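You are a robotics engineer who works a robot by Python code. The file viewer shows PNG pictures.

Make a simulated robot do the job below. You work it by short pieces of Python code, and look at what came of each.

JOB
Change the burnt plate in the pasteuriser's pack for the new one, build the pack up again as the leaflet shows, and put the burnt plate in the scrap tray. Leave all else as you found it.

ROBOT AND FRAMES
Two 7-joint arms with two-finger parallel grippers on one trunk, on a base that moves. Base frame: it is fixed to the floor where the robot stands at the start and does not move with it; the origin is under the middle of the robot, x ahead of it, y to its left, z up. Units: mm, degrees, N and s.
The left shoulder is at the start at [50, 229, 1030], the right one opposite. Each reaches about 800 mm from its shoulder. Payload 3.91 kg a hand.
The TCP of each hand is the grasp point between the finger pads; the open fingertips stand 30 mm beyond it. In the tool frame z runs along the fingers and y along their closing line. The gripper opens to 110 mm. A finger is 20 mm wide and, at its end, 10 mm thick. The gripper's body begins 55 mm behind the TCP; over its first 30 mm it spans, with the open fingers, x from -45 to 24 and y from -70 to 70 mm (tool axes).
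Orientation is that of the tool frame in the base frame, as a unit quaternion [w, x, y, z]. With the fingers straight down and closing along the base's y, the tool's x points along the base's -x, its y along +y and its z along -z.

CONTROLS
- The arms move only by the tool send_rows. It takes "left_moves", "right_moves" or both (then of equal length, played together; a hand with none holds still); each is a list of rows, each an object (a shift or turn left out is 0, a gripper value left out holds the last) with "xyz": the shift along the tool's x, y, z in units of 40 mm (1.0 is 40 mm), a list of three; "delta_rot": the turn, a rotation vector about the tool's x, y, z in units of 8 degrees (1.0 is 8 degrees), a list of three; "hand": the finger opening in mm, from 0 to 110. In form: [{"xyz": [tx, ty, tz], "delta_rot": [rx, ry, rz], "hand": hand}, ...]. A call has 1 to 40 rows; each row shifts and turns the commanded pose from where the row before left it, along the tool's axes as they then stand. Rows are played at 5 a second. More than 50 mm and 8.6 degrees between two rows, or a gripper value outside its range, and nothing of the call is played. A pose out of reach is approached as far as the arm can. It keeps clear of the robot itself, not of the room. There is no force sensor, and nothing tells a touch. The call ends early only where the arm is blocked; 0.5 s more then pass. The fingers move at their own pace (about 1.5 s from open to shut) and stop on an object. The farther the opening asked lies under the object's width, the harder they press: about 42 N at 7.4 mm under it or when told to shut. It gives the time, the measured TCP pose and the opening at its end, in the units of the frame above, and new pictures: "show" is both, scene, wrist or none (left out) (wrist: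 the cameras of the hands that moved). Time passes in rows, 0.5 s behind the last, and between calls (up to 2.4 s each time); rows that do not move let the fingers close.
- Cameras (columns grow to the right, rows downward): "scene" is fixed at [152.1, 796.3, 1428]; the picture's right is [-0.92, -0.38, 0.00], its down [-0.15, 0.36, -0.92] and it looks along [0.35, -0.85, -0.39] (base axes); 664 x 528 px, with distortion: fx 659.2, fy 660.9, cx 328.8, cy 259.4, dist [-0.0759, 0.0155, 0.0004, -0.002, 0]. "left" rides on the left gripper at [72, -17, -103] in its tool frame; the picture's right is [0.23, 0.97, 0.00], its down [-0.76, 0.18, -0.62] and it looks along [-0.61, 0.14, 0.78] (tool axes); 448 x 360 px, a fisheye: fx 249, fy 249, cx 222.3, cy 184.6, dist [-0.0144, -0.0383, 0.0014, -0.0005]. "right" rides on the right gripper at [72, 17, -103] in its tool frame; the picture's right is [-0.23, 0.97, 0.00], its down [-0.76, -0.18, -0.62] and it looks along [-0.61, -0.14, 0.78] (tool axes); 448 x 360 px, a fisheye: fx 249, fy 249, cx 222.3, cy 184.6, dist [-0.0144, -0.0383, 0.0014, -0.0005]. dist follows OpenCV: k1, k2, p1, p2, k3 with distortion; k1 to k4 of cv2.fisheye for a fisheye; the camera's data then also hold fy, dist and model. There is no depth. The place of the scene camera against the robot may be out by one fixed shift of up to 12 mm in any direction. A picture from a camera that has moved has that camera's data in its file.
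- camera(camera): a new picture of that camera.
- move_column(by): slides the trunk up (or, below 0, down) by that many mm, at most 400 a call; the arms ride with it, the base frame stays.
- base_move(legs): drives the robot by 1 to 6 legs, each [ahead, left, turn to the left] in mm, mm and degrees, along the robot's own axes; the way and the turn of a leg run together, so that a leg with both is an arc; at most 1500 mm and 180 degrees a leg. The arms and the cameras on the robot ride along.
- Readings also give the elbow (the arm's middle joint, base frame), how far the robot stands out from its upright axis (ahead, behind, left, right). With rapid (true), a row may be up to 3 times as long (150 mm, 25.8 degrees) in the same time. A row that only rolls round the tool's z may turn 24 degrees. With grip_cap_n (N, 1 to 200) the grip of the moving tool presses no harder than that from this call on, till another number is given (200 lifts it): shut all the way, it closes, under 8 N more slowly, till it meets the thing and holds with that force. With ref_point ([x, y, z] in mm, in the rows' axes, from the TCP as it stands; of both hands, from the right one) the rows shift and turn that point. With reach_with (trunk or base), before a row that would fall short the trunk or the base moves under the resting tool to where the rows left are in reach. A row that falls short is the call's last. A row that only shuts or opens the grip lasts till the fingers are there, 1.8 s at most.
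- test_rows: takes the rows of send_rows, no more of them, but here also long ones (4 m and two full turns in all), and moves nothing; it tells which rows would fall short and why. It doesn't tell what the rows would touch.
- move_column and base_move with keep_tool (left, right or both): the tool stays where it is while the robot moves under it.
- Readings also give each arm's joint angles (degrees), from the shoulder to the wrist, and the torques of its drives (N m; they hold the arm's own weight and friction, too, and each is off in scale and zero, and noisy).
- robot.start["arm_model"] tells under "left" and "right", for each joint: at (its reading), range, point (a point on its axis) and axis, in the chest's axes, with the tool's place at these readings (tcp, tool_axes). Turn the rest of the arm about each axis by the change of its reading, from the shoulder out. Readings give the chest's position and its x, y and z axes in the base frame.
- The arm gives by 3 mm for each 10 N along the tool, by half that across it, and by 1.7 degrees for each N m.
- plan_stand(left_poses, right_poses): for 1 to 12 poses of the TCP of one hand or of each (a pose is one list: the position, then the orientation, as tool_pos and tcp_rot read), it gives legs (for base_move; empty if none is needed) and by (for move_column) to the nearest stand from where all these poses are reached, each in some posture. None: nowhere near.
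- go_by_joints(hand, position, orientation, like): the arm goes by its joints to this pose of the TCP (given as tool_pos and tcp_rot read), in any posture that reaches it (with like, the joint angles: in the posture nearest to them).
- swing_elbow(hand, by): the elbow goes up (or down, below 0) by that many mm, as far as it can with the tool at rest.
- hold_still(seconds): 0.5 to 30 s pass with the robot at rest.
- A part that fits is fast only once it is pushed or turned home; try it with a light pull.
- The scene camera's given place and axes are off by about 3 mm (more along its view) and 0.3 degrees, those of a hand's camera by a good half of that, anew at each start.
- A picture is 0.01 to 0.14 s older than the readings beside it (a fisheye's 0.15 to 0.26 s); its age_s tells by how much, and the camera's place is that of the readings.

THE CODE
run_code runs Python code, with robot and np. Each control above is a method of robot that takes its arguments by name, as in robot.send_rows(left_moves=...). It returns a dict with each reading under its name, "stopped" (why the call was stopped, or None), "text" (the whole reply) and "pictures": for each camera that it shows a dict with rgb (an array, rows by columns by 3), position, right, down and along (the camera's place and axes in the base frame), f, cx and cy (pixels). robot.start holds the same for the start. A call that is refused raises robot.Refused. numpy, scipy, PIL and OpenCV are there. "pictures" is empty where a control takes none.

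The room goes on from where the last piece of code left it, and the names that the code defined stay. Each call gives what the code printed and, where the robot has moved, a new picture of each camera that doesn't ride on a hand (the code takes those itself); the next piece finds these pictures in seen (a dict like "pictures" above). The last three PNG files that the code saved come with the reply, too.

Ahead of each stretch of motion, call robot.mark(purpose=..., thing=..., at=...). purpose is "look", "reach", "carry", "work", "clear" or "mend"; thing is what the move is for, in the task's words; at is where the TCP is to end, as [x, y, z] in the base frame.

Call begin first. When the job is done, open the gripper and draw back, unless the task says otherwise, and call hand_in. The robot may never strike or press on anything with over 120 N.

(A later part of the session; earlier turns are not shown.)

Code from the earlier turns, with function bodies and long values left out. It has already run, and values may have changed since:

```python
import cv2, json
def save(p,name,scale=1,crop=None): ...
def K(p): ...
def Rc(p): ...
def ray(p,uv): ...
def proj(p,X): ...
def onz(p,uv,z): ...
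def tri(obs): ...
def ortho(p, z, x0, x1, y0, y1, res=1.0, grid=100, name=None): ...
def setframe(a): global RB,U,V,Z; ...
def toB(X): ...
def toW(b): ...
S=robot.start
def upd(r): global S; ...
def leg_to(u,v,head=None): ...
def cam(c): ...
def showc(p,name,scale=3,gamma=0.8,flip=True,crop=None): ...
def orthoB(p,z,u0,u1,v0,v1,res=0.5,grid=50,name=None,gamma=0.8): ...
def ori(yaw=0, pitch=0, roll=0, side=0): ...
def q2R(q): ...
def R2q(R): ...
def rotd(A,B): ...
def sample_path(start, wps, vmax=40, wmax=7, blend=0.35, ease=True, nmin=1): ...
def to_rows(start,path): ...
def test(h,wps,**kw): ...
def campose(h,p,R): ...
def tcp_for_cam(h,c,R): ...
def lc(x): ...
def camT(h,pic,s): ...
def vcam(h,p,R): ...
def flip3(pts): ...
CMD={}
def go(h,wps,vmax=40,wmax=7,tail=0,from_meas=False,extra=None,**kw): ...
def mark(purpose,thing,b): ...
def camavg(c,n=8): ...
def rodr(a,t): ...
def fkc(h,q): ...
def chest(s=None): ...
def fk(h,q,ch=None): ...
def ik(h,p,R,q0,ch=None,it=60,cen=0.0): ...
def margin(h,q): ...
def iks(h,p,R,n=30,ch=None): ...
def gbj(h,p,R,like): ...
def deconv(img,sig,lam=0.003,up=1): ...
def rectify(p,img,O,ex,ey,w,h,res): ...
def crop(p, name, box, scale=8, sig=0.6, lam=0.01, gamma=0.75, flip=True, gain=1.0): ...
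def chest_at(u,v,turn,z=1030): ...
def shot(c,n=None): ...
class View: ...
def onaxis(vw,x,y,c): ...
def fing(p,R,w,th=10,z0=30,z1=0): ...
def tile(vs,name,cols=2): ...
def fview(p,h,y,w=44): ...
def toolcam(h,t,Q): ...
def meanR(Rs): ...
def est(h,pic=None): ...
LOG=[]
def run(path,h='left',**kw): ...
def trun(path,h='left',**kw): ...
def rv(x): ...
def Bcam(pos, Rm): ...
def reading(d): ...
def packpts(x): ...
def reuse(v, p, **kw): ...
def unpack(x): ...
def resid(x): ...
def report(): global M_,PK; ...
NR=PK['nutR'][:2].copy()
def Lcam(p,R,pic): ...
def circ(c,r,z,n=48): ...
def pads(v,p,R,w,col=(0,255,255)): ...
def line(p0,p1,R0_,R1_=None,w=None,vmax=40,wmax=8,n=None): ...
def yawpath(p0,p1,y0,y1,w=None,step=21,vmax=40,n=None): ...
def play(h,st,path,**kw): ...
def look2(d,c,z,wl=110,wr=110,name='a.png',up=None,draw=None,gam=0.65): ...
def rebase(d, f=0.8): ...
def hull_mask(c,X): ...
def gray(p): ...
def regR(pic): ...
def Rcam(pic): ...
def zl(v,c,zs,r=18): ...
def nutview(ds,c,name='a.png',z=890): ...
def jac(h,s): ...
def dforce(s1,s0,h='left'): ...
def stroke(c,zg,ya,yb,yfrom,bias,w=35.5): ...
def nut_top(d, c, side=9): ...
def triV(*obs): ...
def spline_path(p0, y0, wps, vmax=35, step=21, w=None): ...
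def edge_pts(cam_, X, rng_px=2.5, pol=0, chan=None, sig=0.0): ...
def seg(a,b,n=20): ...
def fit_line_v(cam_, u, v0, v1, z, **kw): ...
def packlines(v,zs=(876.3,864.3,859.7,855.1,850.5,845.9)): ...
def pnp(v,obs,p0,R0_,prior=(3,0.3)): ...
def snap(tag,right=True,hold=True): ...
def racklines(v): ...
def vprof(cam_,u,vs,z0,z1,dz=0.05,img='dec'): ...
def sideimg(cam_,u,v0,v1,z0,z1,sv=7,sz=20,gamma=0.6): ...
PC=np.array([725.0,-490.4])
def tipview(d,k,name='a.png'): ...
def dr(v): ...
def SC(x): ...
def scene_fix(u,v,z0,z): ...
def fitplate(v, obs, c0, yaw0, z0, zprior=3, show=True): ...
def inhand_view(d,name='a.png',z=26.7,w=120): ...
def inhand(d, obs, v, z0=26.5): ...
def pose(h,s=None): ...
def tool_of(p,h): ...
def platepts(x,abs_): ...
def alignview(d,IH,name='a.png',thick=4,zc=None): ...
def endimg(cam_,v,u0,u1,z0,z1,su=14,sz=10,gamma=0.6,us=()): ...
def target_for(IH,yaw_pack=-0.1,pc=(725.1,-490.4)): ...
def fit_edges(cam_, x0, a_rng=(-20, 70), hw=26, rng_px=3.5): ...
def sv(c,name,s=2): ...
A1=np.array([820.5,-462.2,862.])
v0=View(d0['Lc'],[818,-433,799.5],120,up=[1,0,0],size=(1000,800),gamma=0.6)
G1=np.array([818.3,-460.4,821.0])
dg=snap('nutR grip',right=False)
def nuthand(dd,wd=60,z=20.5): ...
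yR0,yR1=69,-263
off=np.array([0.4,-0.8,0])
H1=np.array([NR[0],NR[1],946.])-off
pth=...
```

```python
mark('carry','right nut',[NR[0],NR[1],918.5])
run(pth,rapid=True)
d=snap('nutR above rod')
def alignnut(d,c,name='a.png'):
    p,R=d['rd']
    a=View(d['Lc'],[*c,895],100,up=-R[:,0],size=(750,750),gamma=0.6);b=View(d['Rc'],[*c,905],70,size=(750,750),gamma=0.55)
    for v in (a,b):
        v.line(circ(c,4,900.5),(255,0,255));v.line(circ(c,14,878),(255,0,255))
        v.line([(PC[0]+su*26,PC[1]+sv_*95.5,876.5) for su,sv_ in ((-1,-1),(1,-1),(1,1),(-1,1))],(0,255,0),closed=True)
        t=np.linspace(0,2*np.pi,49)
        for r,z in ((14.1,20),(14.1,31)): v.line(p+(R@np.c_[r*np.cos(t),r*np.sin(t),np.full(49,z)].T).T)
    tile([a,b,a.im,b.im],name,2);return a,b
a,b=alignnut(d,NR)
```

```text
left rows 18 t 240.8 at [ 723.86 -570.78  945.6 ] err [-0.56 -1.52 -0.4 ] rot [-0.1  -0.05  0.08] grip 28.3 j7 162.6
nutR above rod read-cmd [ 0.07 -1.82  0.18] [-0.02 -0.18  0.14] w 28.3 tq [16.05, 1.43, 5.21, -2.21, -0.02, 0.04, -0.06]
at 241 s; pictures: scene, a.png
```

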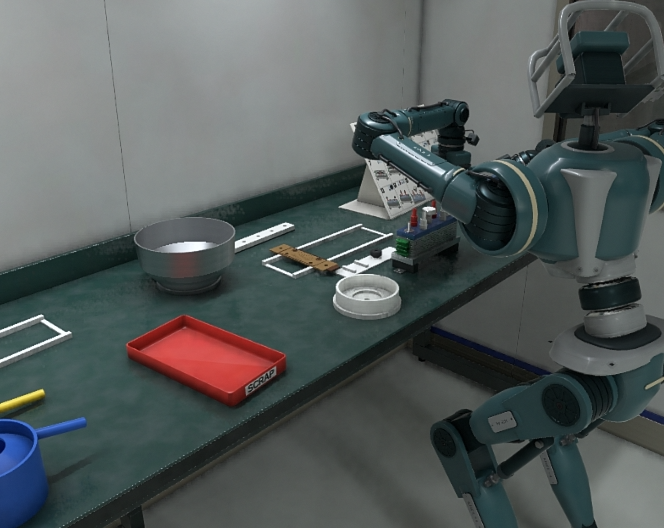

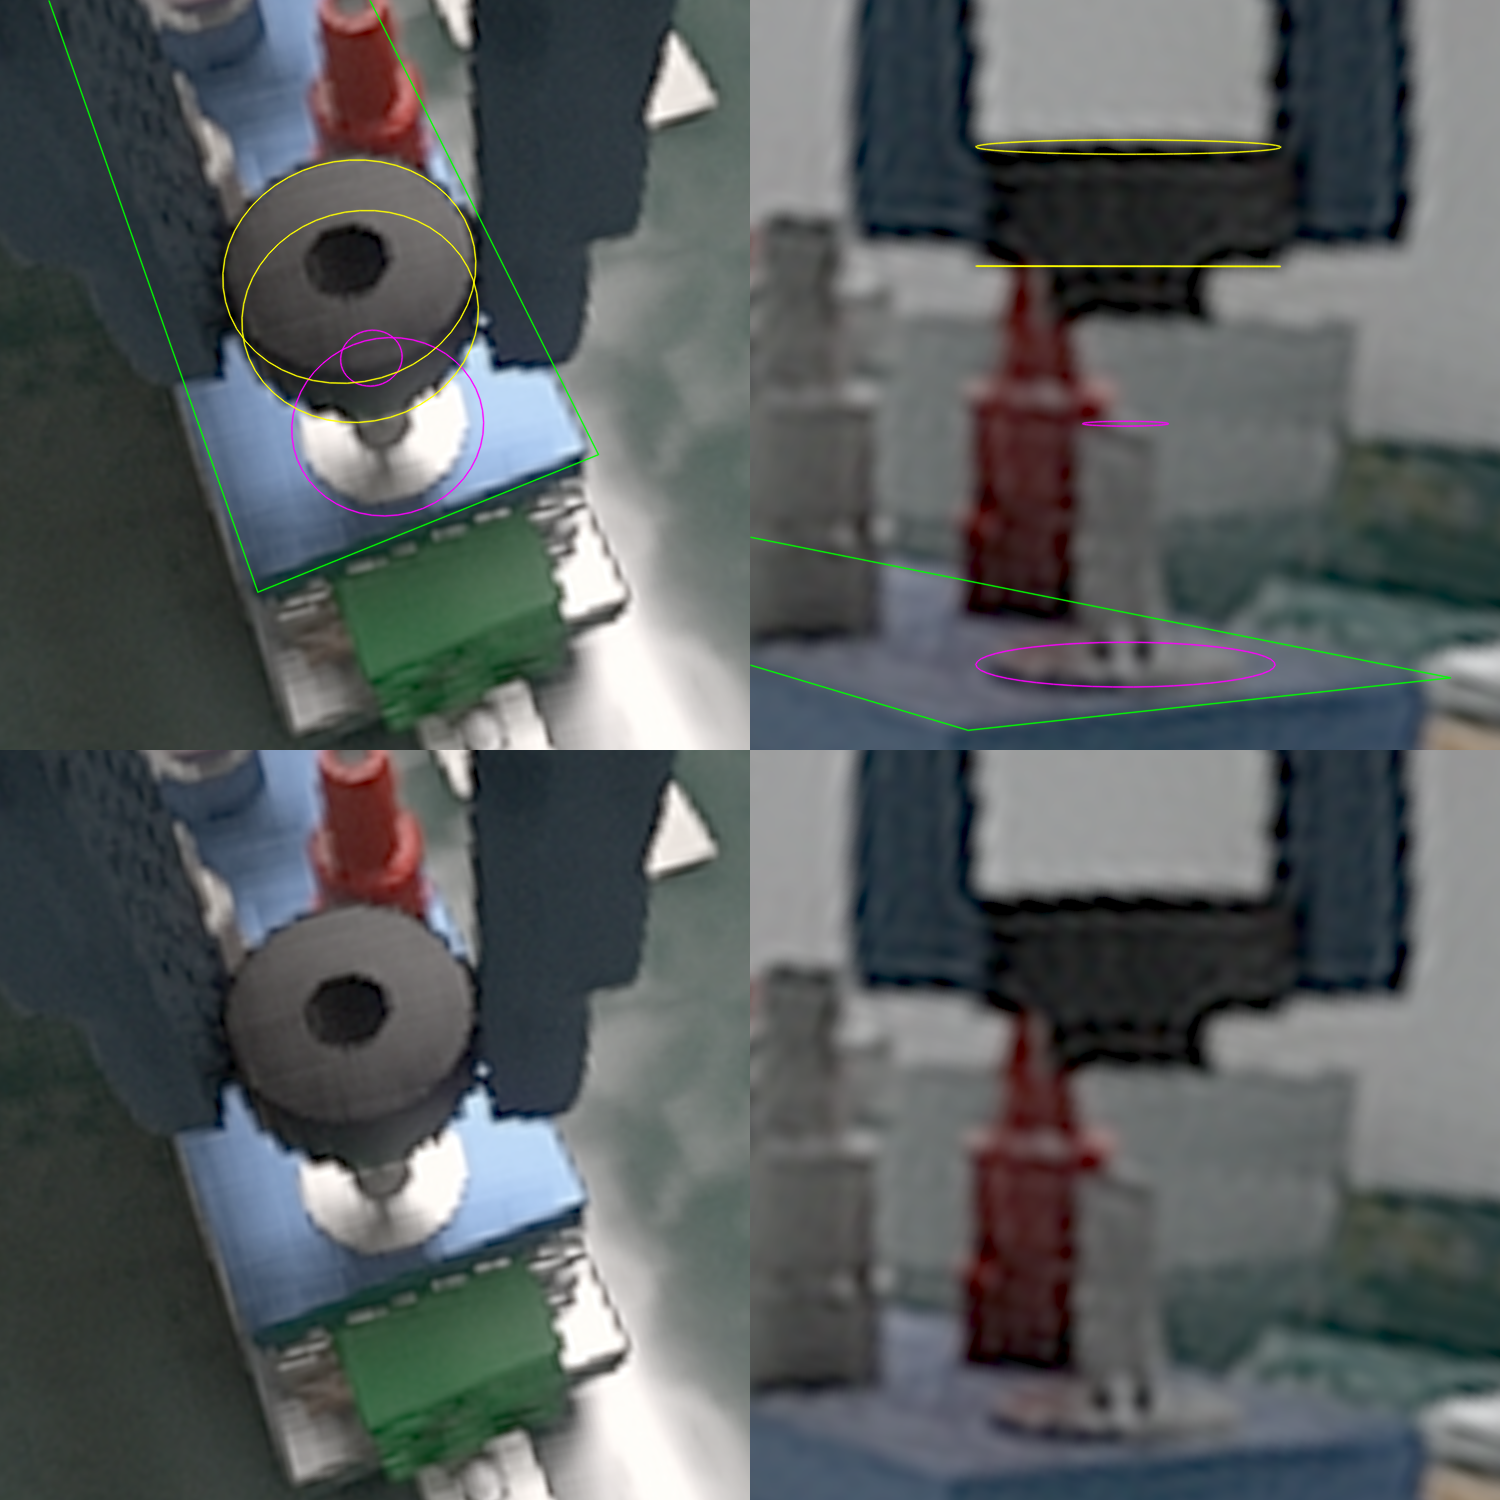

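```python
p,R=d['rd'];print(p,CMD['left'][0])
n_=a.z(346,260,p[2]-20.3);r_=a.z(381,423,878);w_=a.z(384,424,878);print(n_,r_,r_-n_,w_)
print(b.R[:,0], b.px([*NR,900]))
# same measure in old pictures taken with the nut on the rod
tile([nuthand(d,70),nuthand(LOG[11],70)],'a.png',2)
```

```text
[ 724.49 -571.08  946.18] [ 724.42 -569.26  946.  ]
[ 724.65 -569.98  925.88] [ 724.1  -569.67  878.  ] [ -0.55   0.31 -47.88] [ 724.45 -569.99  878.  ]
[ 0.84 -0.54  0.  ] [[375.   428.49]]
at 241 s; pictures: a.png
```

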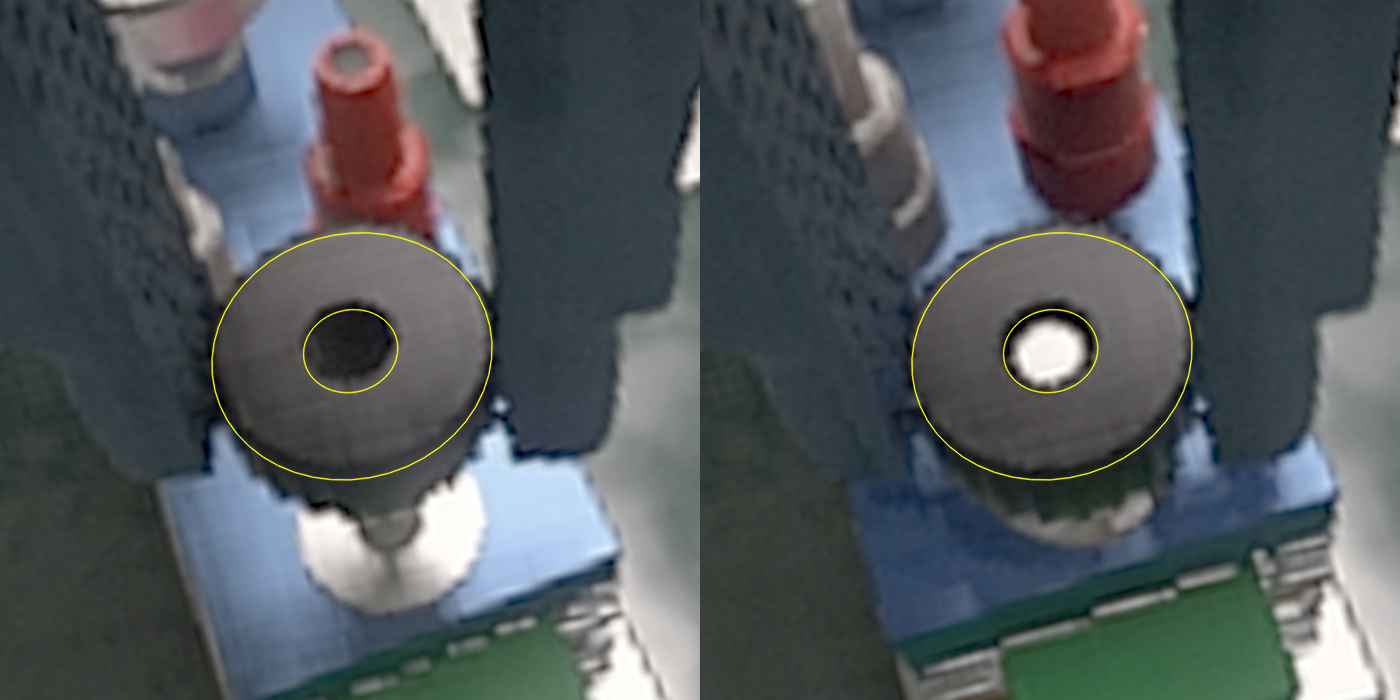

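```python
cR=np.array([723.9,-568.95])
s0=S
Q1=np.array([*cR,931.]);Q2=np.array([*cR,917.8])
run(line(H1,Q1,ori(yR0),n=4))
f=dforce(S,s0);print(f)
if abs(f[2])<9 and not S['stopped']:
    run(line(Q1,Q2,ori(yR0),n=4));print(dforce(S,s0))
d=snap('nutR on rod');print(dforce(S,s0), nut_top(d,NR))
tile([nuthand(d,70),nuthand(LOG[11],70)],'a.png',2)
nutview([d,LOG[10],LOG[5]],NR,'b.png')
```

```text
left rows 4 t 242.6 at [ 724.13 -570.36  931.3 ] err [ 0.23 -1.41  0.3 ] rot [-0.06 -0.15  0.19] grip 28.3 j7 163.1
[-1.34 -2.11 -1.2 ]
left rows 4 t 243.5 at [ 724.32 -571.46  919.1 ] err [ 0.42 -2.51  1.3 ] rot [-0.01 -0.26  0.19] grip 28.3 j7 163.4
[-2.39 -1.47 -5.81]
nutR on rod read-cmd [ 0.45 -2.04  1.1 ] [ 0.04 -0.18  0.14] w 28.3 tq [14.73, 0.25, 4.36, -0.77, 0.17, 0.02, -0.04]
[-3.22  0.2  -3.05] 898.5000000000033
Traceback (most recent call last):
  File "code112", line 10, in <module>
    nutview([d,LOG[10],LOG[5]],NR,'b.png')
    ~~~~~~~^^^^^^^^^^^^^^^^^^^^^^^^^^^^^^^
  File "code37", line 5, in nutview
    vs=[View(x['Rc'],[*c,z],60,size=(1500//len(ds),650),gamma=0.55) for x in ds]
             ~^^^^^^
KeyError: 'Rc'
at 244 s; pictures: scene, a.png
```

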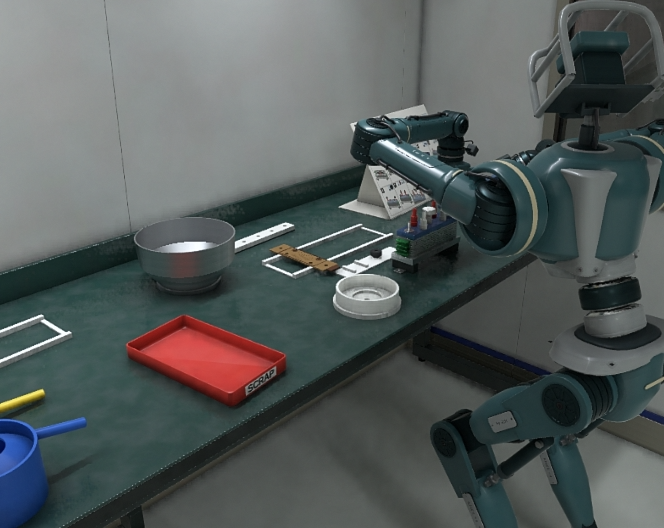

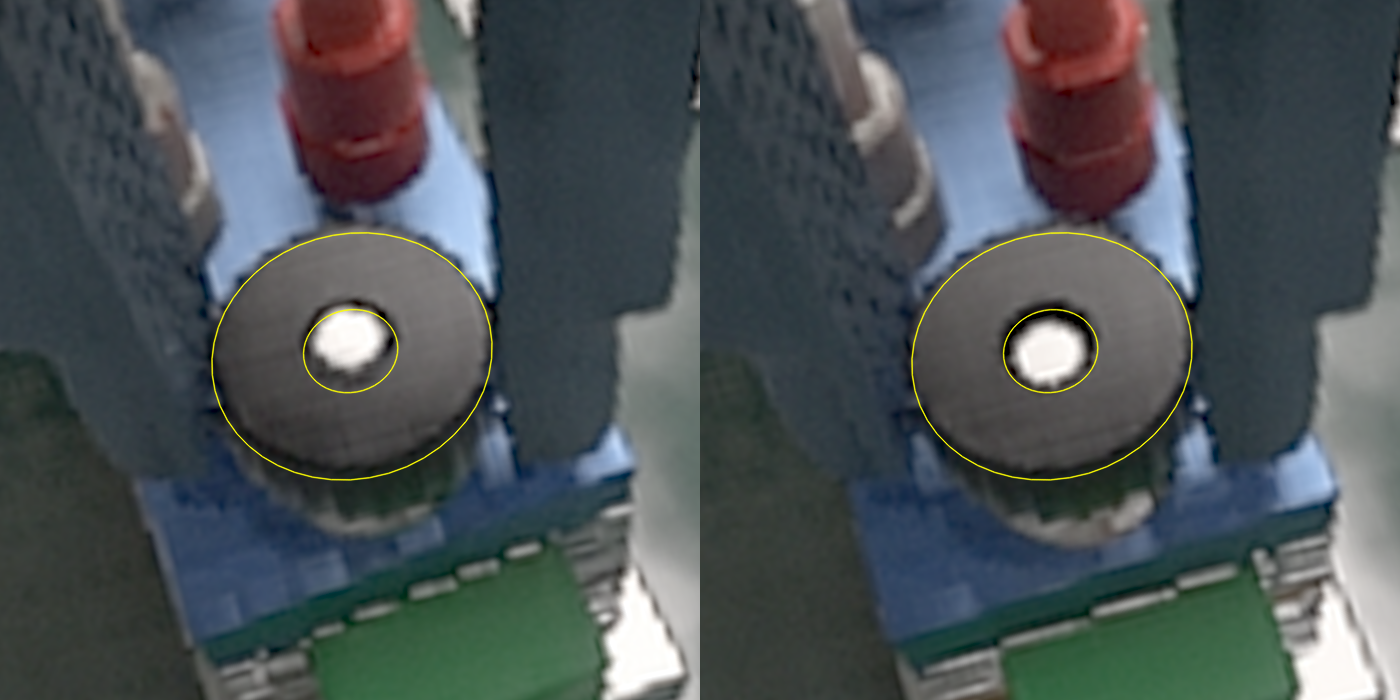

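```python
def screwpath(c,z0,ya,yb,ex=0.0,step=22,pitch=1.25,n=None):
    n=n or int(np.ceil(abs(yb-ya)/step+1.2));wt=np.ones(n)
    if n>=3: wt[0]=0.5;wt[-1]=0.3
    out=[]
    for t in np.cumsum(wt)/wt.sum():
        y=ya+(yb-ya)*t;R=ori(y)
        out.append((np.array([*c,z0+pitch*(y-ya)/360])+ex*R[:,0],R,None))
    return out
c1=cR-0.7*ori(yR0)[:2,0]
mark('work','right nut',[NR[0],NR[1],917.5])
run(screwpath(c1,917.8,yR0,yR1,ex=0.7),rapid=True)
d=snap('R in 1');print(dforce(S,s0), nut_top(d,NR))
tile([nuthand(d,70),nuthand(LOG[-2],70)],'a.png',2)
nutview([d,LOG[-2],LOG[10]],NR,'b.png')
```

```text
left rows 17 t 247.8 at [ 724.91 -570.18  918.1 ] err [ 0.68 -1.18  1.45] rot [-0.02 -0.16  0.09] grip 28.3 j7 -166.7
R in 1 read-cmd [ 0.37 -2.04  1.75] [-0.04 -0.15  0.08] w 28.3 tq [14.45, -0.12, 3.54, -0.41, -0.04, 0.12, -0.02]
[-4.32 -0.08 -4.13] 897.100000000003
at 248 s; pictures: scene, a.png, b.png
```

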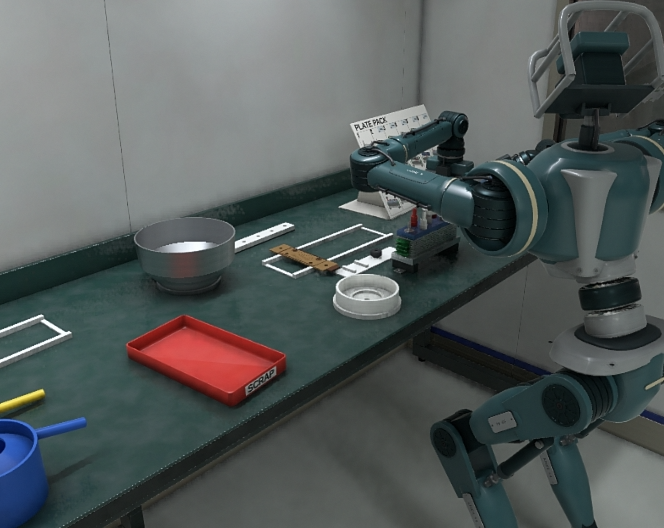

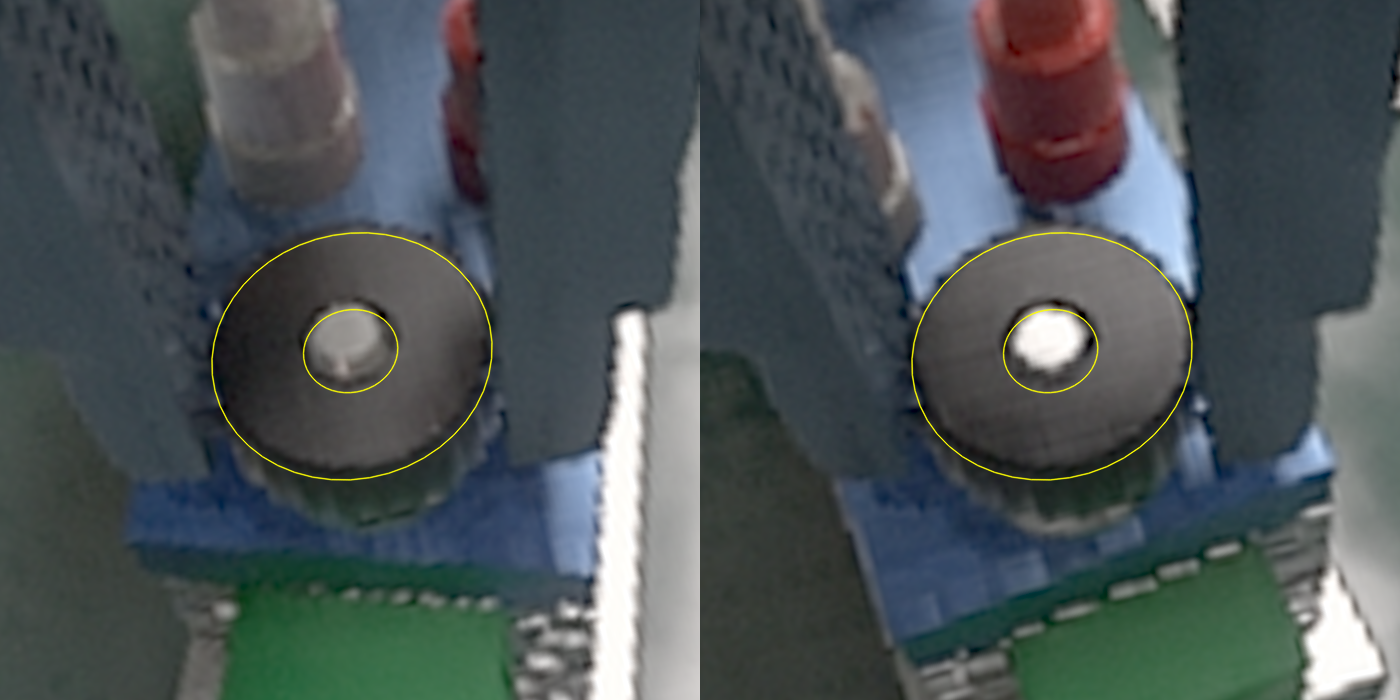

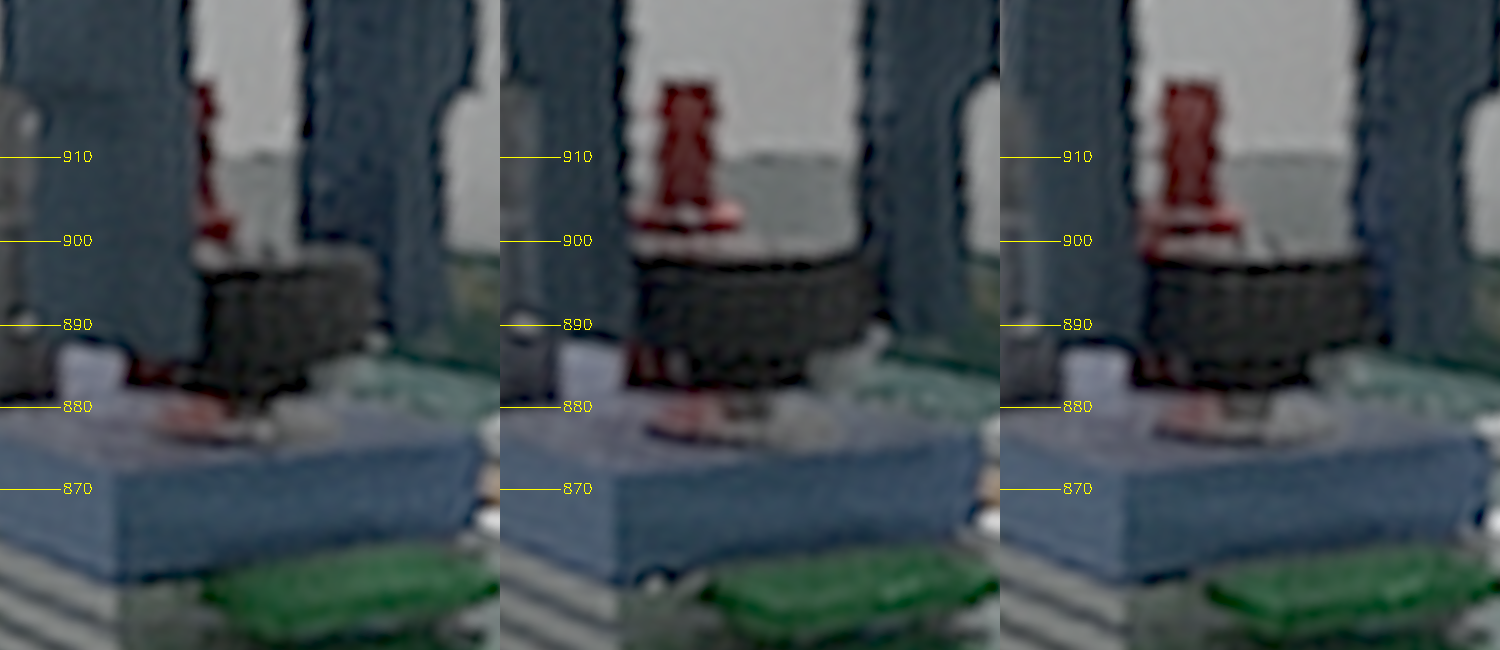

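```python
def stroke_in(c,zg,ya,yb,yfrom,w=35.5,tag=None):
    Pg=np.array([*c,zg])
    run([(Pg,ori(yfrom),w),(Pg,ori(yfrom),None)]+yawpath(Pg,Pg,yfrom,ya,step=23)+[(Pg,ori(ya),0)])
    s0=S
    if S['stopped']: return False
    dz=1.25*(yb-ya)/360
    Pb=Pg+[0,0,dz*0.6]
    run([(Pb,ori(ya),None)]+yawpath(Pb,Pb,ya,yb,step=22))
    print('force',dforce(S,s0),'tq7',S['left_joint torques'][6])
    return not S['stopped']
ok=stroke_in(c1,916.7,yR0,yR1,yR1)
d=snap('R in 2',hold=False);z2=nut_top(d,NR);print(z2)
if ok and 895.3<z2<896.7:
    ok=stroke_in(c1,915.6,yR0,yR1,yR1)
    d=snap('R in 3',hold=False);print(nut_top(d,NR))
tile([nuthand(d,70),nuthand(LOG[-2],70)],'a.png',2)
nutview([d,LOG[-2],LOG[7]],NR,'b.png')
```

```text
left rows 19 t 253.0 at [ 725.11 -570.42  916.8 ] err [ 0.96 -2.13  0.1 ] rot [-0.16 -0.2   0.19] grip 28.4 j7 163.6
left rows 18 t 257.5 at [ 723.71 -570.09  915.2 ] err [-0.44 -1.79 -0.81] rot [-0.04 -0.32 -0.16] grip 28.5 j7 -166.3
force [-1.39  0.81  7.51] tq7 0.04
R in 2 read-cmd [ 0.4  -2.03 -0.38] [-0.1  -0.32 -0.22] w 28.5 tq [19.49, 0.38, 6.92, -0.68, -0.06, 0.01, 0.04]
896.0000000000027
left rows 19 t 263.0 at [ 725.03 -569.06  917.4 ] err [ 0.88 -0.77  1.8 ] rot [-0.01 -0.26 -0.17] grip 28.4 j7 163.6
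left rows 18 t 267.1 at [ 724.66 -569.2   915.8 ] err [ 0.51 -0.91  0.89] rot [-0.02 -0.16 -0.16] grip 28.4 j7 -166.5
force [-3.12  1.72  1.82] tq7 -0.13
R in 3 read-cmd [ 0.56 -1.86  0.86] [-0.07 -0.16 -0.16] w 28.4 tq [14.97, 0.06, 4.6, -0.41, -0.16, 0.09, -0.13]
894.9000000000025
at 267 s; pictures: scene, a.png, b.png
```

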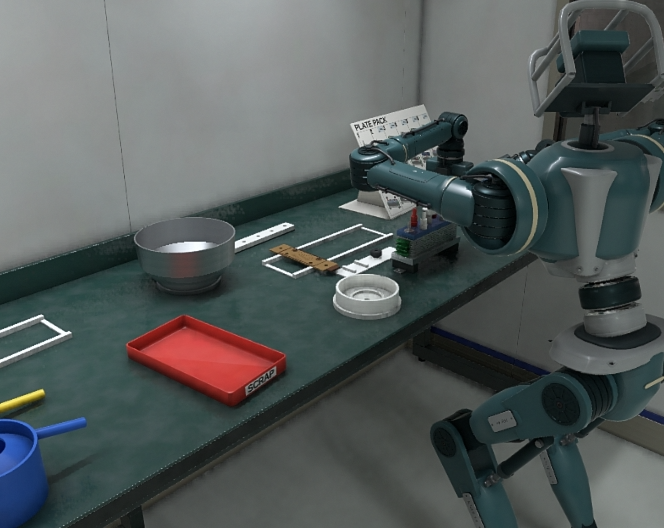

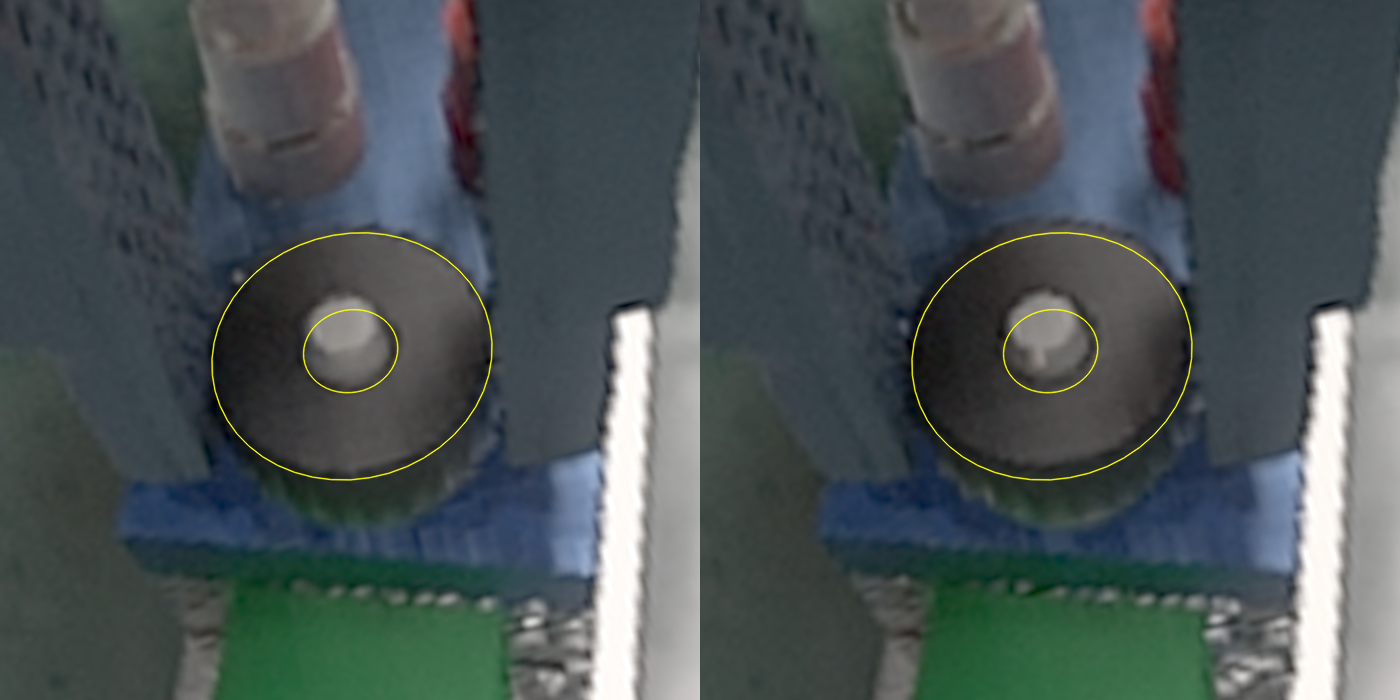

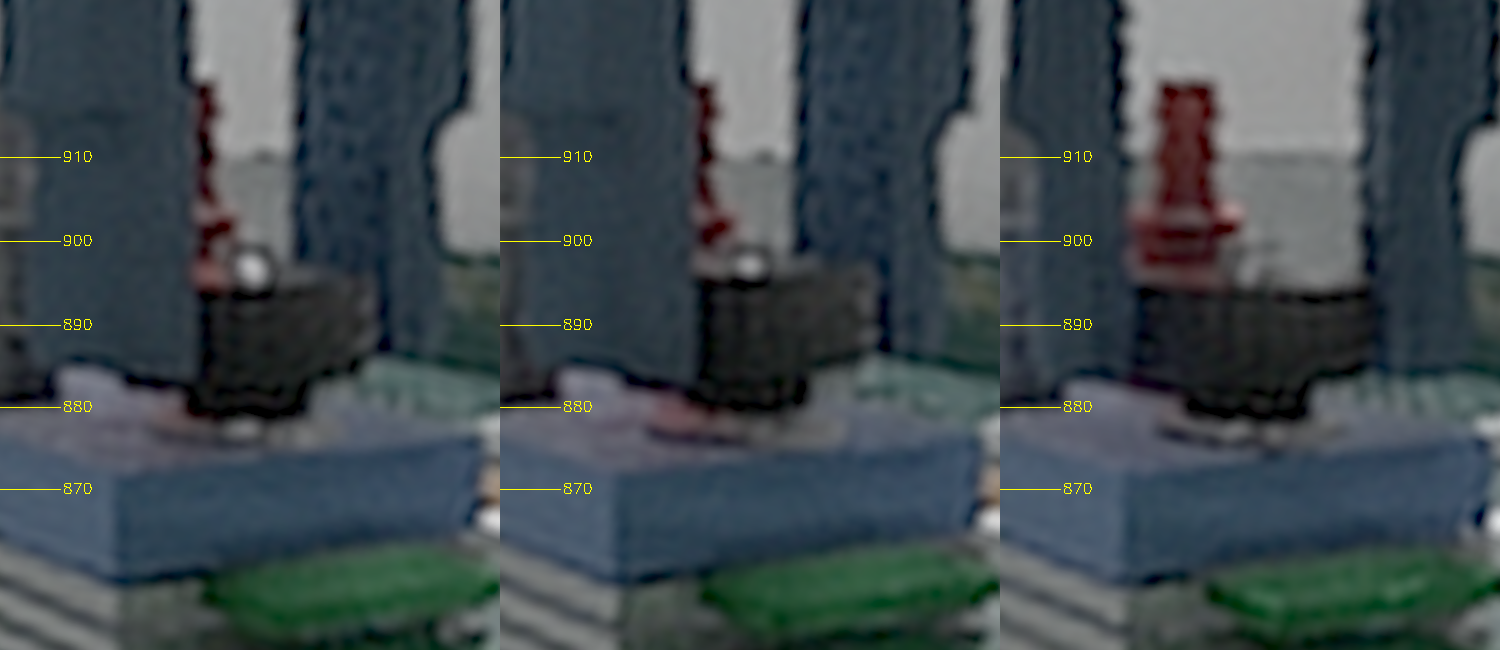

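```python
def tighten(y,yend,stepdeg=30,lim=0.45):
    P=CMD['left'][0].copy()
    while y>yend+1:
        y2=max(yend,y-stepdeg)
        run(yawpath(P,P,y,y2,n=2));y=y2
        tq=S['left_joint torques'][6];lag=rotd(CMD['left'][1],pose('left')[1])[2]
        print('  yaw',y,'tq7',tq,'lag',round(lag,2))
        if S['stopped'] or abs(tq)>lim: break
    return y
ok=stroke_in(c1,914.3,yR0,-215,yR1)
yy=-215
if ok and abs(S['left_joint torques'][6])<0.35:
    yy=tighten(-215,yR1,stepdeg=24)
d=snap('R in 4',hold=False);print(yy,nut_top(d,NR))
nutview([d,LOG[-2],LOG[6]],NR,'b.png')
```

```text
left rows 19 t 271.8 at [ 724.83 -570.53  915.2 ] err [ 0.68 -2.23  0.9 ] rot [-0.26  0.01  0.08] grip 28.2 j7 163.6
left rows 16 t 275.4 at [ 724.57 -570.41  912.5 ] err [ 0.42 -2.11 -1.21] rot [-0.36  0.06  0.04] grip 28.2 j7 -118.5
force [-1.04  2.92  0.97] tq7 -0.18
left rows 2 t 276.2 at [ 724.73 -570.25  912.4 ] err [ 0.57 -1.95 -1.31] rot [-0.23 -0.1   0.05] grip 28.2 j7 -142.7
  yaw -239 tq7 -0.18 lag 0.05
left rows 2 t 277.3 at [ 724.95 -570.27  912.3 ] err [ 0.8  -1.97 -1.41] rot [-0.25 -0.05 -0.  ] grip 28.2 j7 -166.5
  yaw -263 tq7 -0.03 lag -0.0
R in 4 read-cmd [ 0.51 -2.36 -0.6 ] [-0.28 -0.11 -0.06] w 28.2 tq [18.18, 0.01, 5.99, -0.16, -0.1, 0.11, -0.03]
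-263 893.9000000000023
at 277 s; pictures: scene, b.png
```

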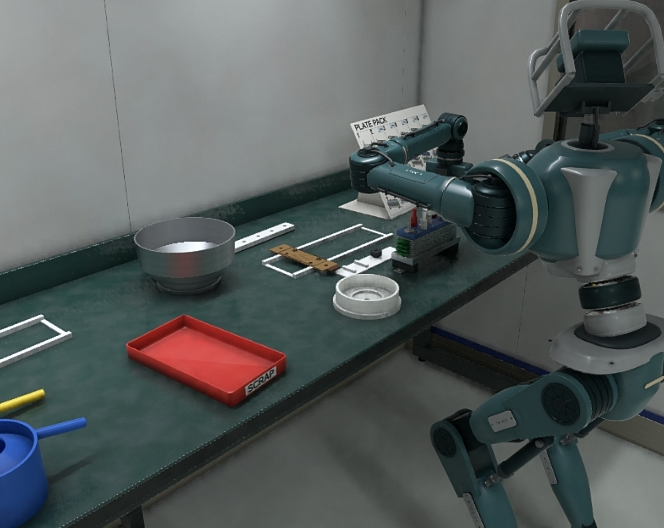

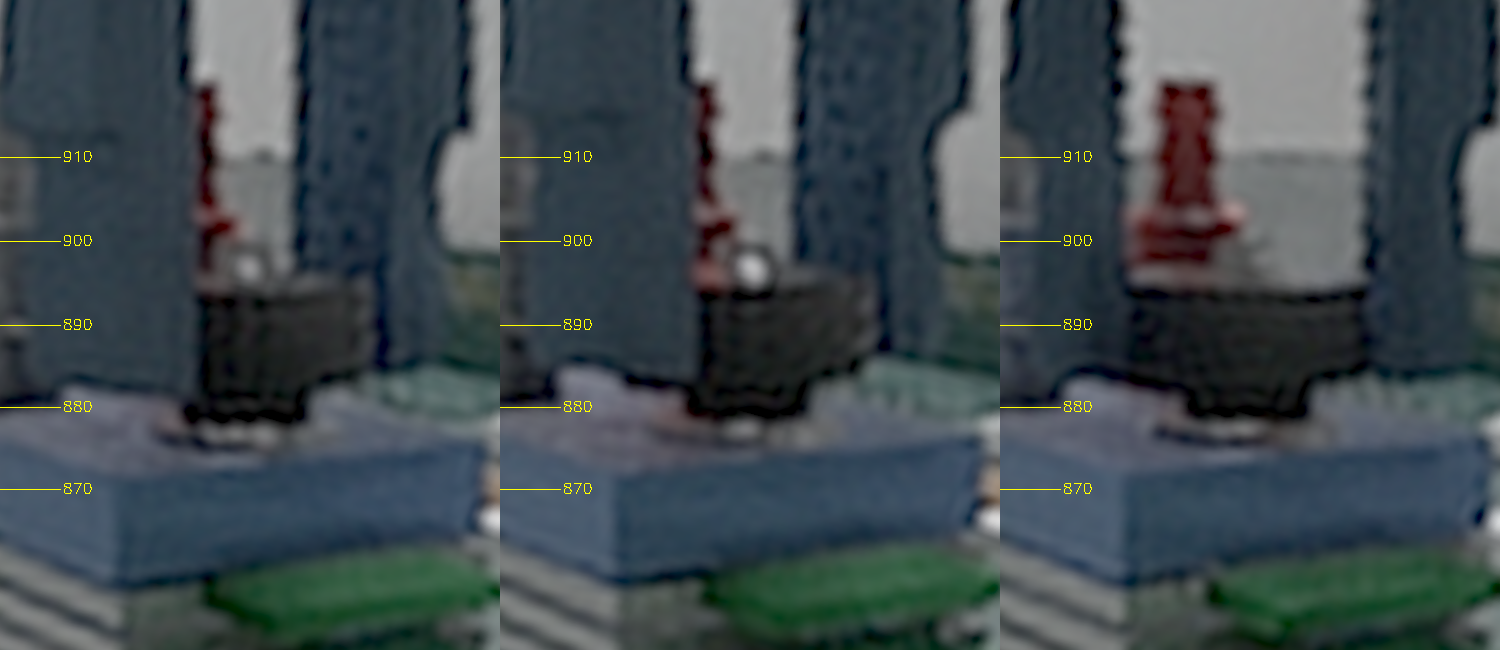

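```python
Pg=np.array([*c1,913.6])
run([(Pg,ori(yR1),35.5),(Pg,ori(yR1),None)]+yawpath(Pg,Pg,yR1,yR0,step=23)+[(Pg,ori(yR0),0)])
s0=S;print(S['left_joint torques'])
def tighten(y,yend,stepdeg=30,lim=0.45,c=NR):
    P=CMD['left'][0].copy()
    while y>yend+1:
        y2=max(yend,y-stepdeg)
        run(yawpath(P,P,y,y2,n=3));y=y2
        tq=S['left_joint torques'][6];lag=rotd(CMD['left'][1],pose('left')[1])[2]
        dd=snap('tight %d'%y,hold=False)
        print('  yaw',y,'tq7',tq,'lag',round(lag,2),'w',S['left_grip_width'],'top',round(nut_top(dd,c),1))
        if S['stopped'] or abs(tq)>lim: break
    return y
yy=tighten(yR0,-91,stepdeg=40,lim=0.35)
d=LOG[-1];nutview([d,LOG[-2],LOG[6]],NR,'b.png')
```

```text
left rows 19 t 282.9 at [ 725.91 -568.84  916.1 ] err [ 1.76 -0.55  2.5 ] rot [0.06 0.15 0.08] grip 28.2 j7 163.8
[15.82, 0.29, 5.36, -1.41, 0.26, 0.06, -0.03]
left rows 3 t 283.9 at [ 726.46 -570.03  914.4 ] err [ 2.31 -1.73  0.8 ] rot [ 0.01 -0.11 -0.23] grip 28.2 j7 124.3
tight 29 read-cmd [ 1.38 -1.04  1.03] [-0.03 -0.07 -0.26] w 28.2 tq [14.12, -1.57, 4.96, -0.06, 0.57, 0.02, -0.23]
  yaw 29 tq7 -0.23 lag -0.23 w 28.2 top 893.7
left rows 3 t 284.8 at [ 726.67 -570.59  914.4 ] err [ 2.52 -2.29  0.8 ] rot [-0.14 -0.08 -0.44] grip 28.2 j7 85.1
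tight -11 read-cmd [ 2.15 -2.34  0.37] [-0.11 -0.13 -0.45] w 28.2 tq [14.34, 0.93, 4.48, 0.5, 0.59, -0.39, -0.23]
  yaw -11 tq7 -0.23 lag -0.44 w 28.2 top 914.3
left rows 3 t 285.7 at [ 725.04 -570.23  914.6 ] err [ 0.89 -1.94  1.  ] rot [-0.07 -0.09 -1.19] grip 28.3 j7 46.2
tight -51 read-cmd [ 1.69 -2.36  0.44] [-0.12 -0.14 -1.27] w 28.3 tq [15.85, 0.29, 5.68, -0.02, 0.0, -0.03, -0.79]
  yaw -51 tq7 -0.79 lag -1.19 w 28.3 top 901.8
at 286 s; pictures: scene, b.png
```

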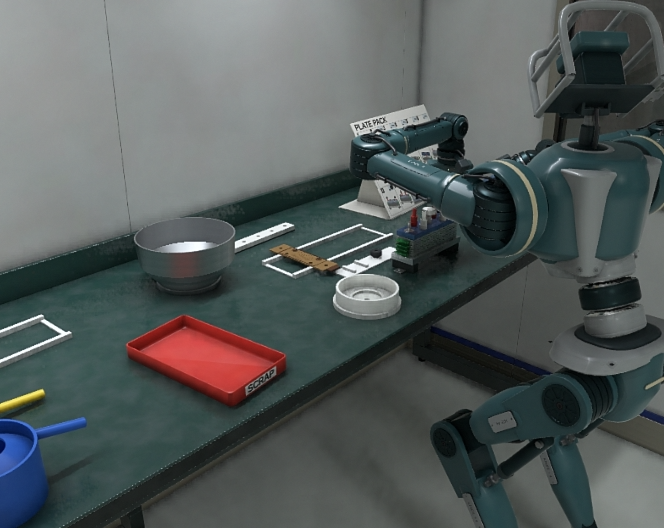

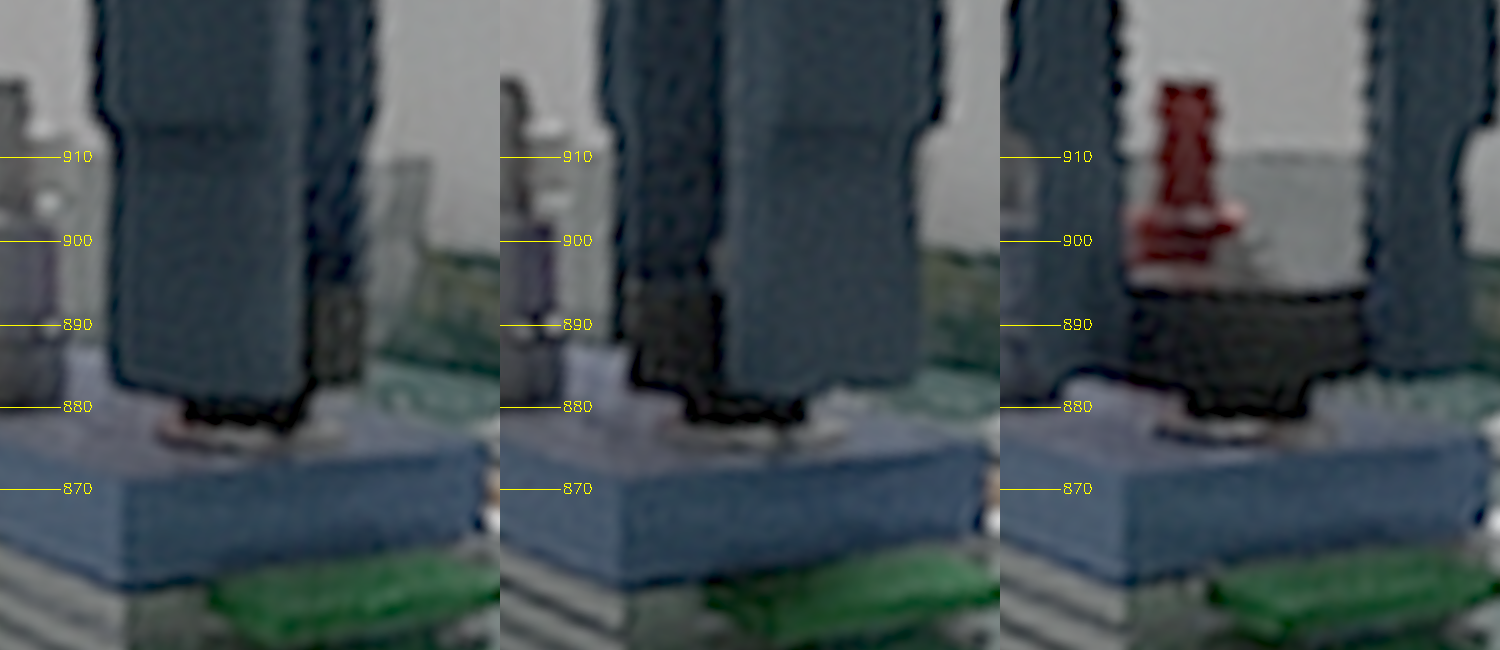

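```python
def nuttex(dd,z=20.0,size=600,gain=3.0):
    p,R=dd['rd'];cam_=dd['Lc']
    xs=np.linspace(-18,18,size);X,Y=np.meshgrid(xs,xs)
    P=p+(R@np.c_[Y.ravel(),X.ravel(),np.full(X.size,z)].T).T
    uv=proj(cam_,toW(P)).reshape(size,size,2).astype(np.float32)
    g=cv2.remap(cam_['f32'].mean(2).astype(np.float32),uv[...,0],uv[...,1],cv2.INTER_CUBIC)
    lg=np.log(g.clip(1)+5);hp=lg-cv2.GaussianBlur(lg,(0,0),25)
    o=np.clip(128+hp*900,0,255).astype(np.uint8)
    return np.dstack([o]*3)
tile([nuttex(x,size=500) for x in LOG[-3:]]+[nuthand(x,50).im[100:600,100:600] for x in LOG[-3:]],'a.png',3)
```

```text
at 286 s; pictures: a.png
```

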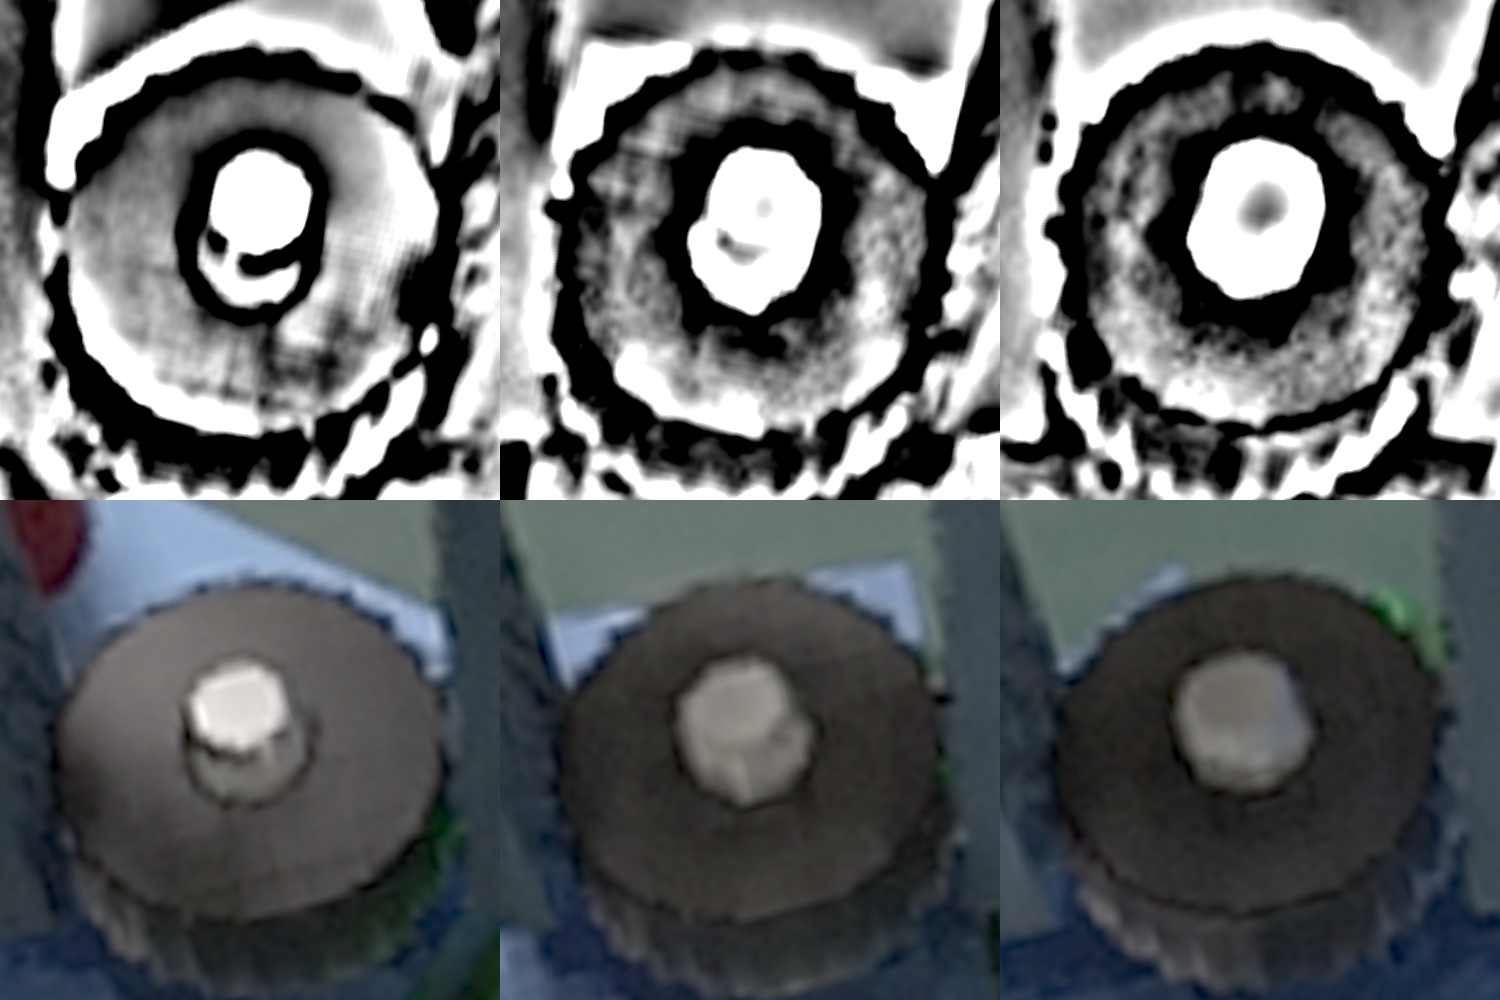

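```python
yy=tighten(-51,-66,stepdeg=15,lim=0.35)
tile([nuthand(x,50) for x in LOG[-2:]],'a.png',2)
```

```text
left rows 3 t 286.6 at [ 725.23 -570.17  914.6 ] err [ 1.08 -1.87  1.  ] rot [ 0.16  0.17 -0.37] grip 28.6 j7 30.4
tight -66 read-cmd [ 1.12 -2.27  0.29] [ 0.06  0.14 -0.4 ] w 28.6 tq [14.64, -0.12, 4.92, -0.04, -0.1, 0.15, -0.36]
  yaw -66 tq7 -0.36 lag -0.37 w 28.6 top 918.1
at 287 s; pictures: scene, a.png
```

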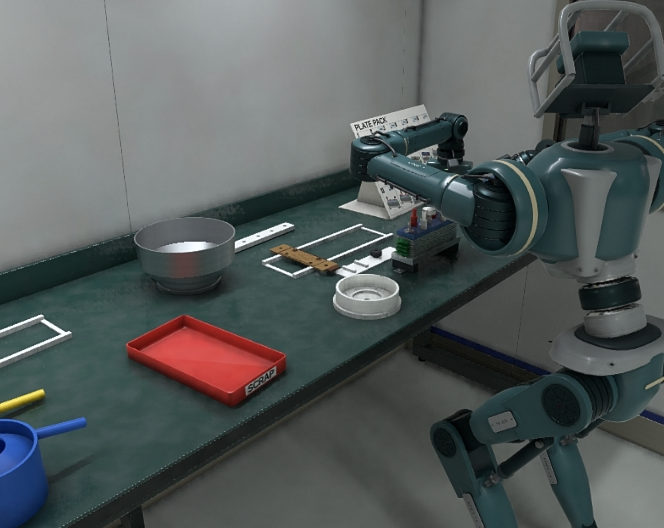

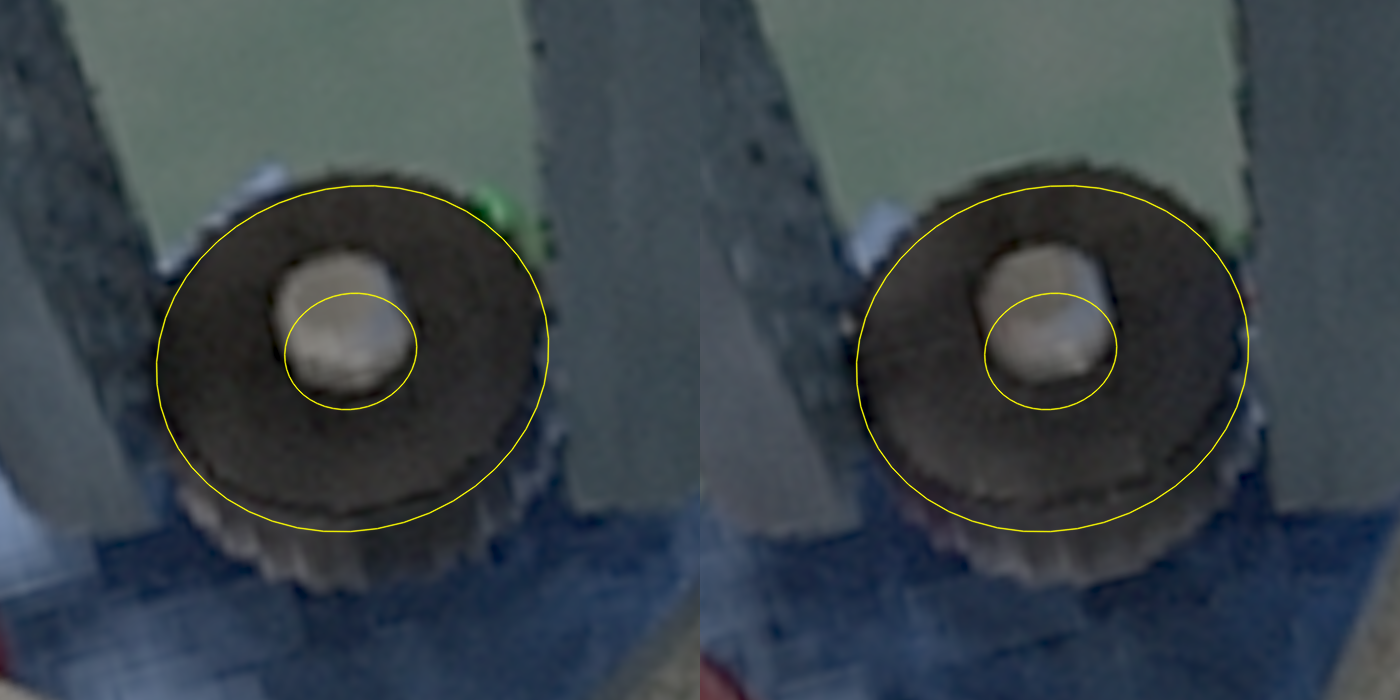

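```python
rel=v0.z(267,369,804.2)-v0.z(745,376,804.2);print(rel)
G2=G1+rel;G2[2]=821.0;A2=G2+[0,0,38]
P=CMD['left'][0].copy()
mark('clear','right nut',[NR[0],NR[1],960])
run([(P,ori(-66),35.5)])
mark('reach','left nut',G2)
pth=spline_path(P,-66,[((P[0],P[1],957),-66,25),((775,-500,966),-120),((G2[0],G2[1]-10,940),-175),((G2[0],G2[1],915),-180),(A2,-180,30)],step=8.2)
k=next(i for i,x in enumerate(pth) if x[0][2]>955); pth[k+1]=(pth[k+1][0],pth[k+1][1],42)
t=trun(pth);print(t[:300])
if t.startswith('every'):
    run(pth)
    d=snap('n2a')
    a=View(d['Lc'],[*G2[:2],799.5],90,up=-d['rd'][1][:,0],size=(900,900),gamma=0.6);a.line(circ(G2,14.1,799.5));a.save('a.png')
    print(nut_top(d,NR));nutview([d,LOG[1] if 'Rc' in LOG[1] else LOG[2],LOG[15]],NR,'b.png')
```

```text
[-1.17 56.61  0.  ]
left rows 1 t 287.2 at [ 723.82 -569.83  911.6 ] err [-0.33 -1.54 -2.  ] rot [-0.01  0.16  0.11] grip 35.6 j7 29.9
every row is in reach
left rows 19 t 291.4 at [ 816.57 -405.82  858.1 ] err [-0.56 -2.03 -0.9 ] rot [-0.04 -0.23  0.11] grip 41.7 j7 -107.7
n2a read-cmd [-0.07 -2.16 -0.36] [-0.1  -0.25  0.08] w 41.7 tq [15.99, 0.59, 5.67, -0.21, -0.09, 0.0, 0.01]
893.3000000000021
at 292 s; pictures: scene, a.png, b.png
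```

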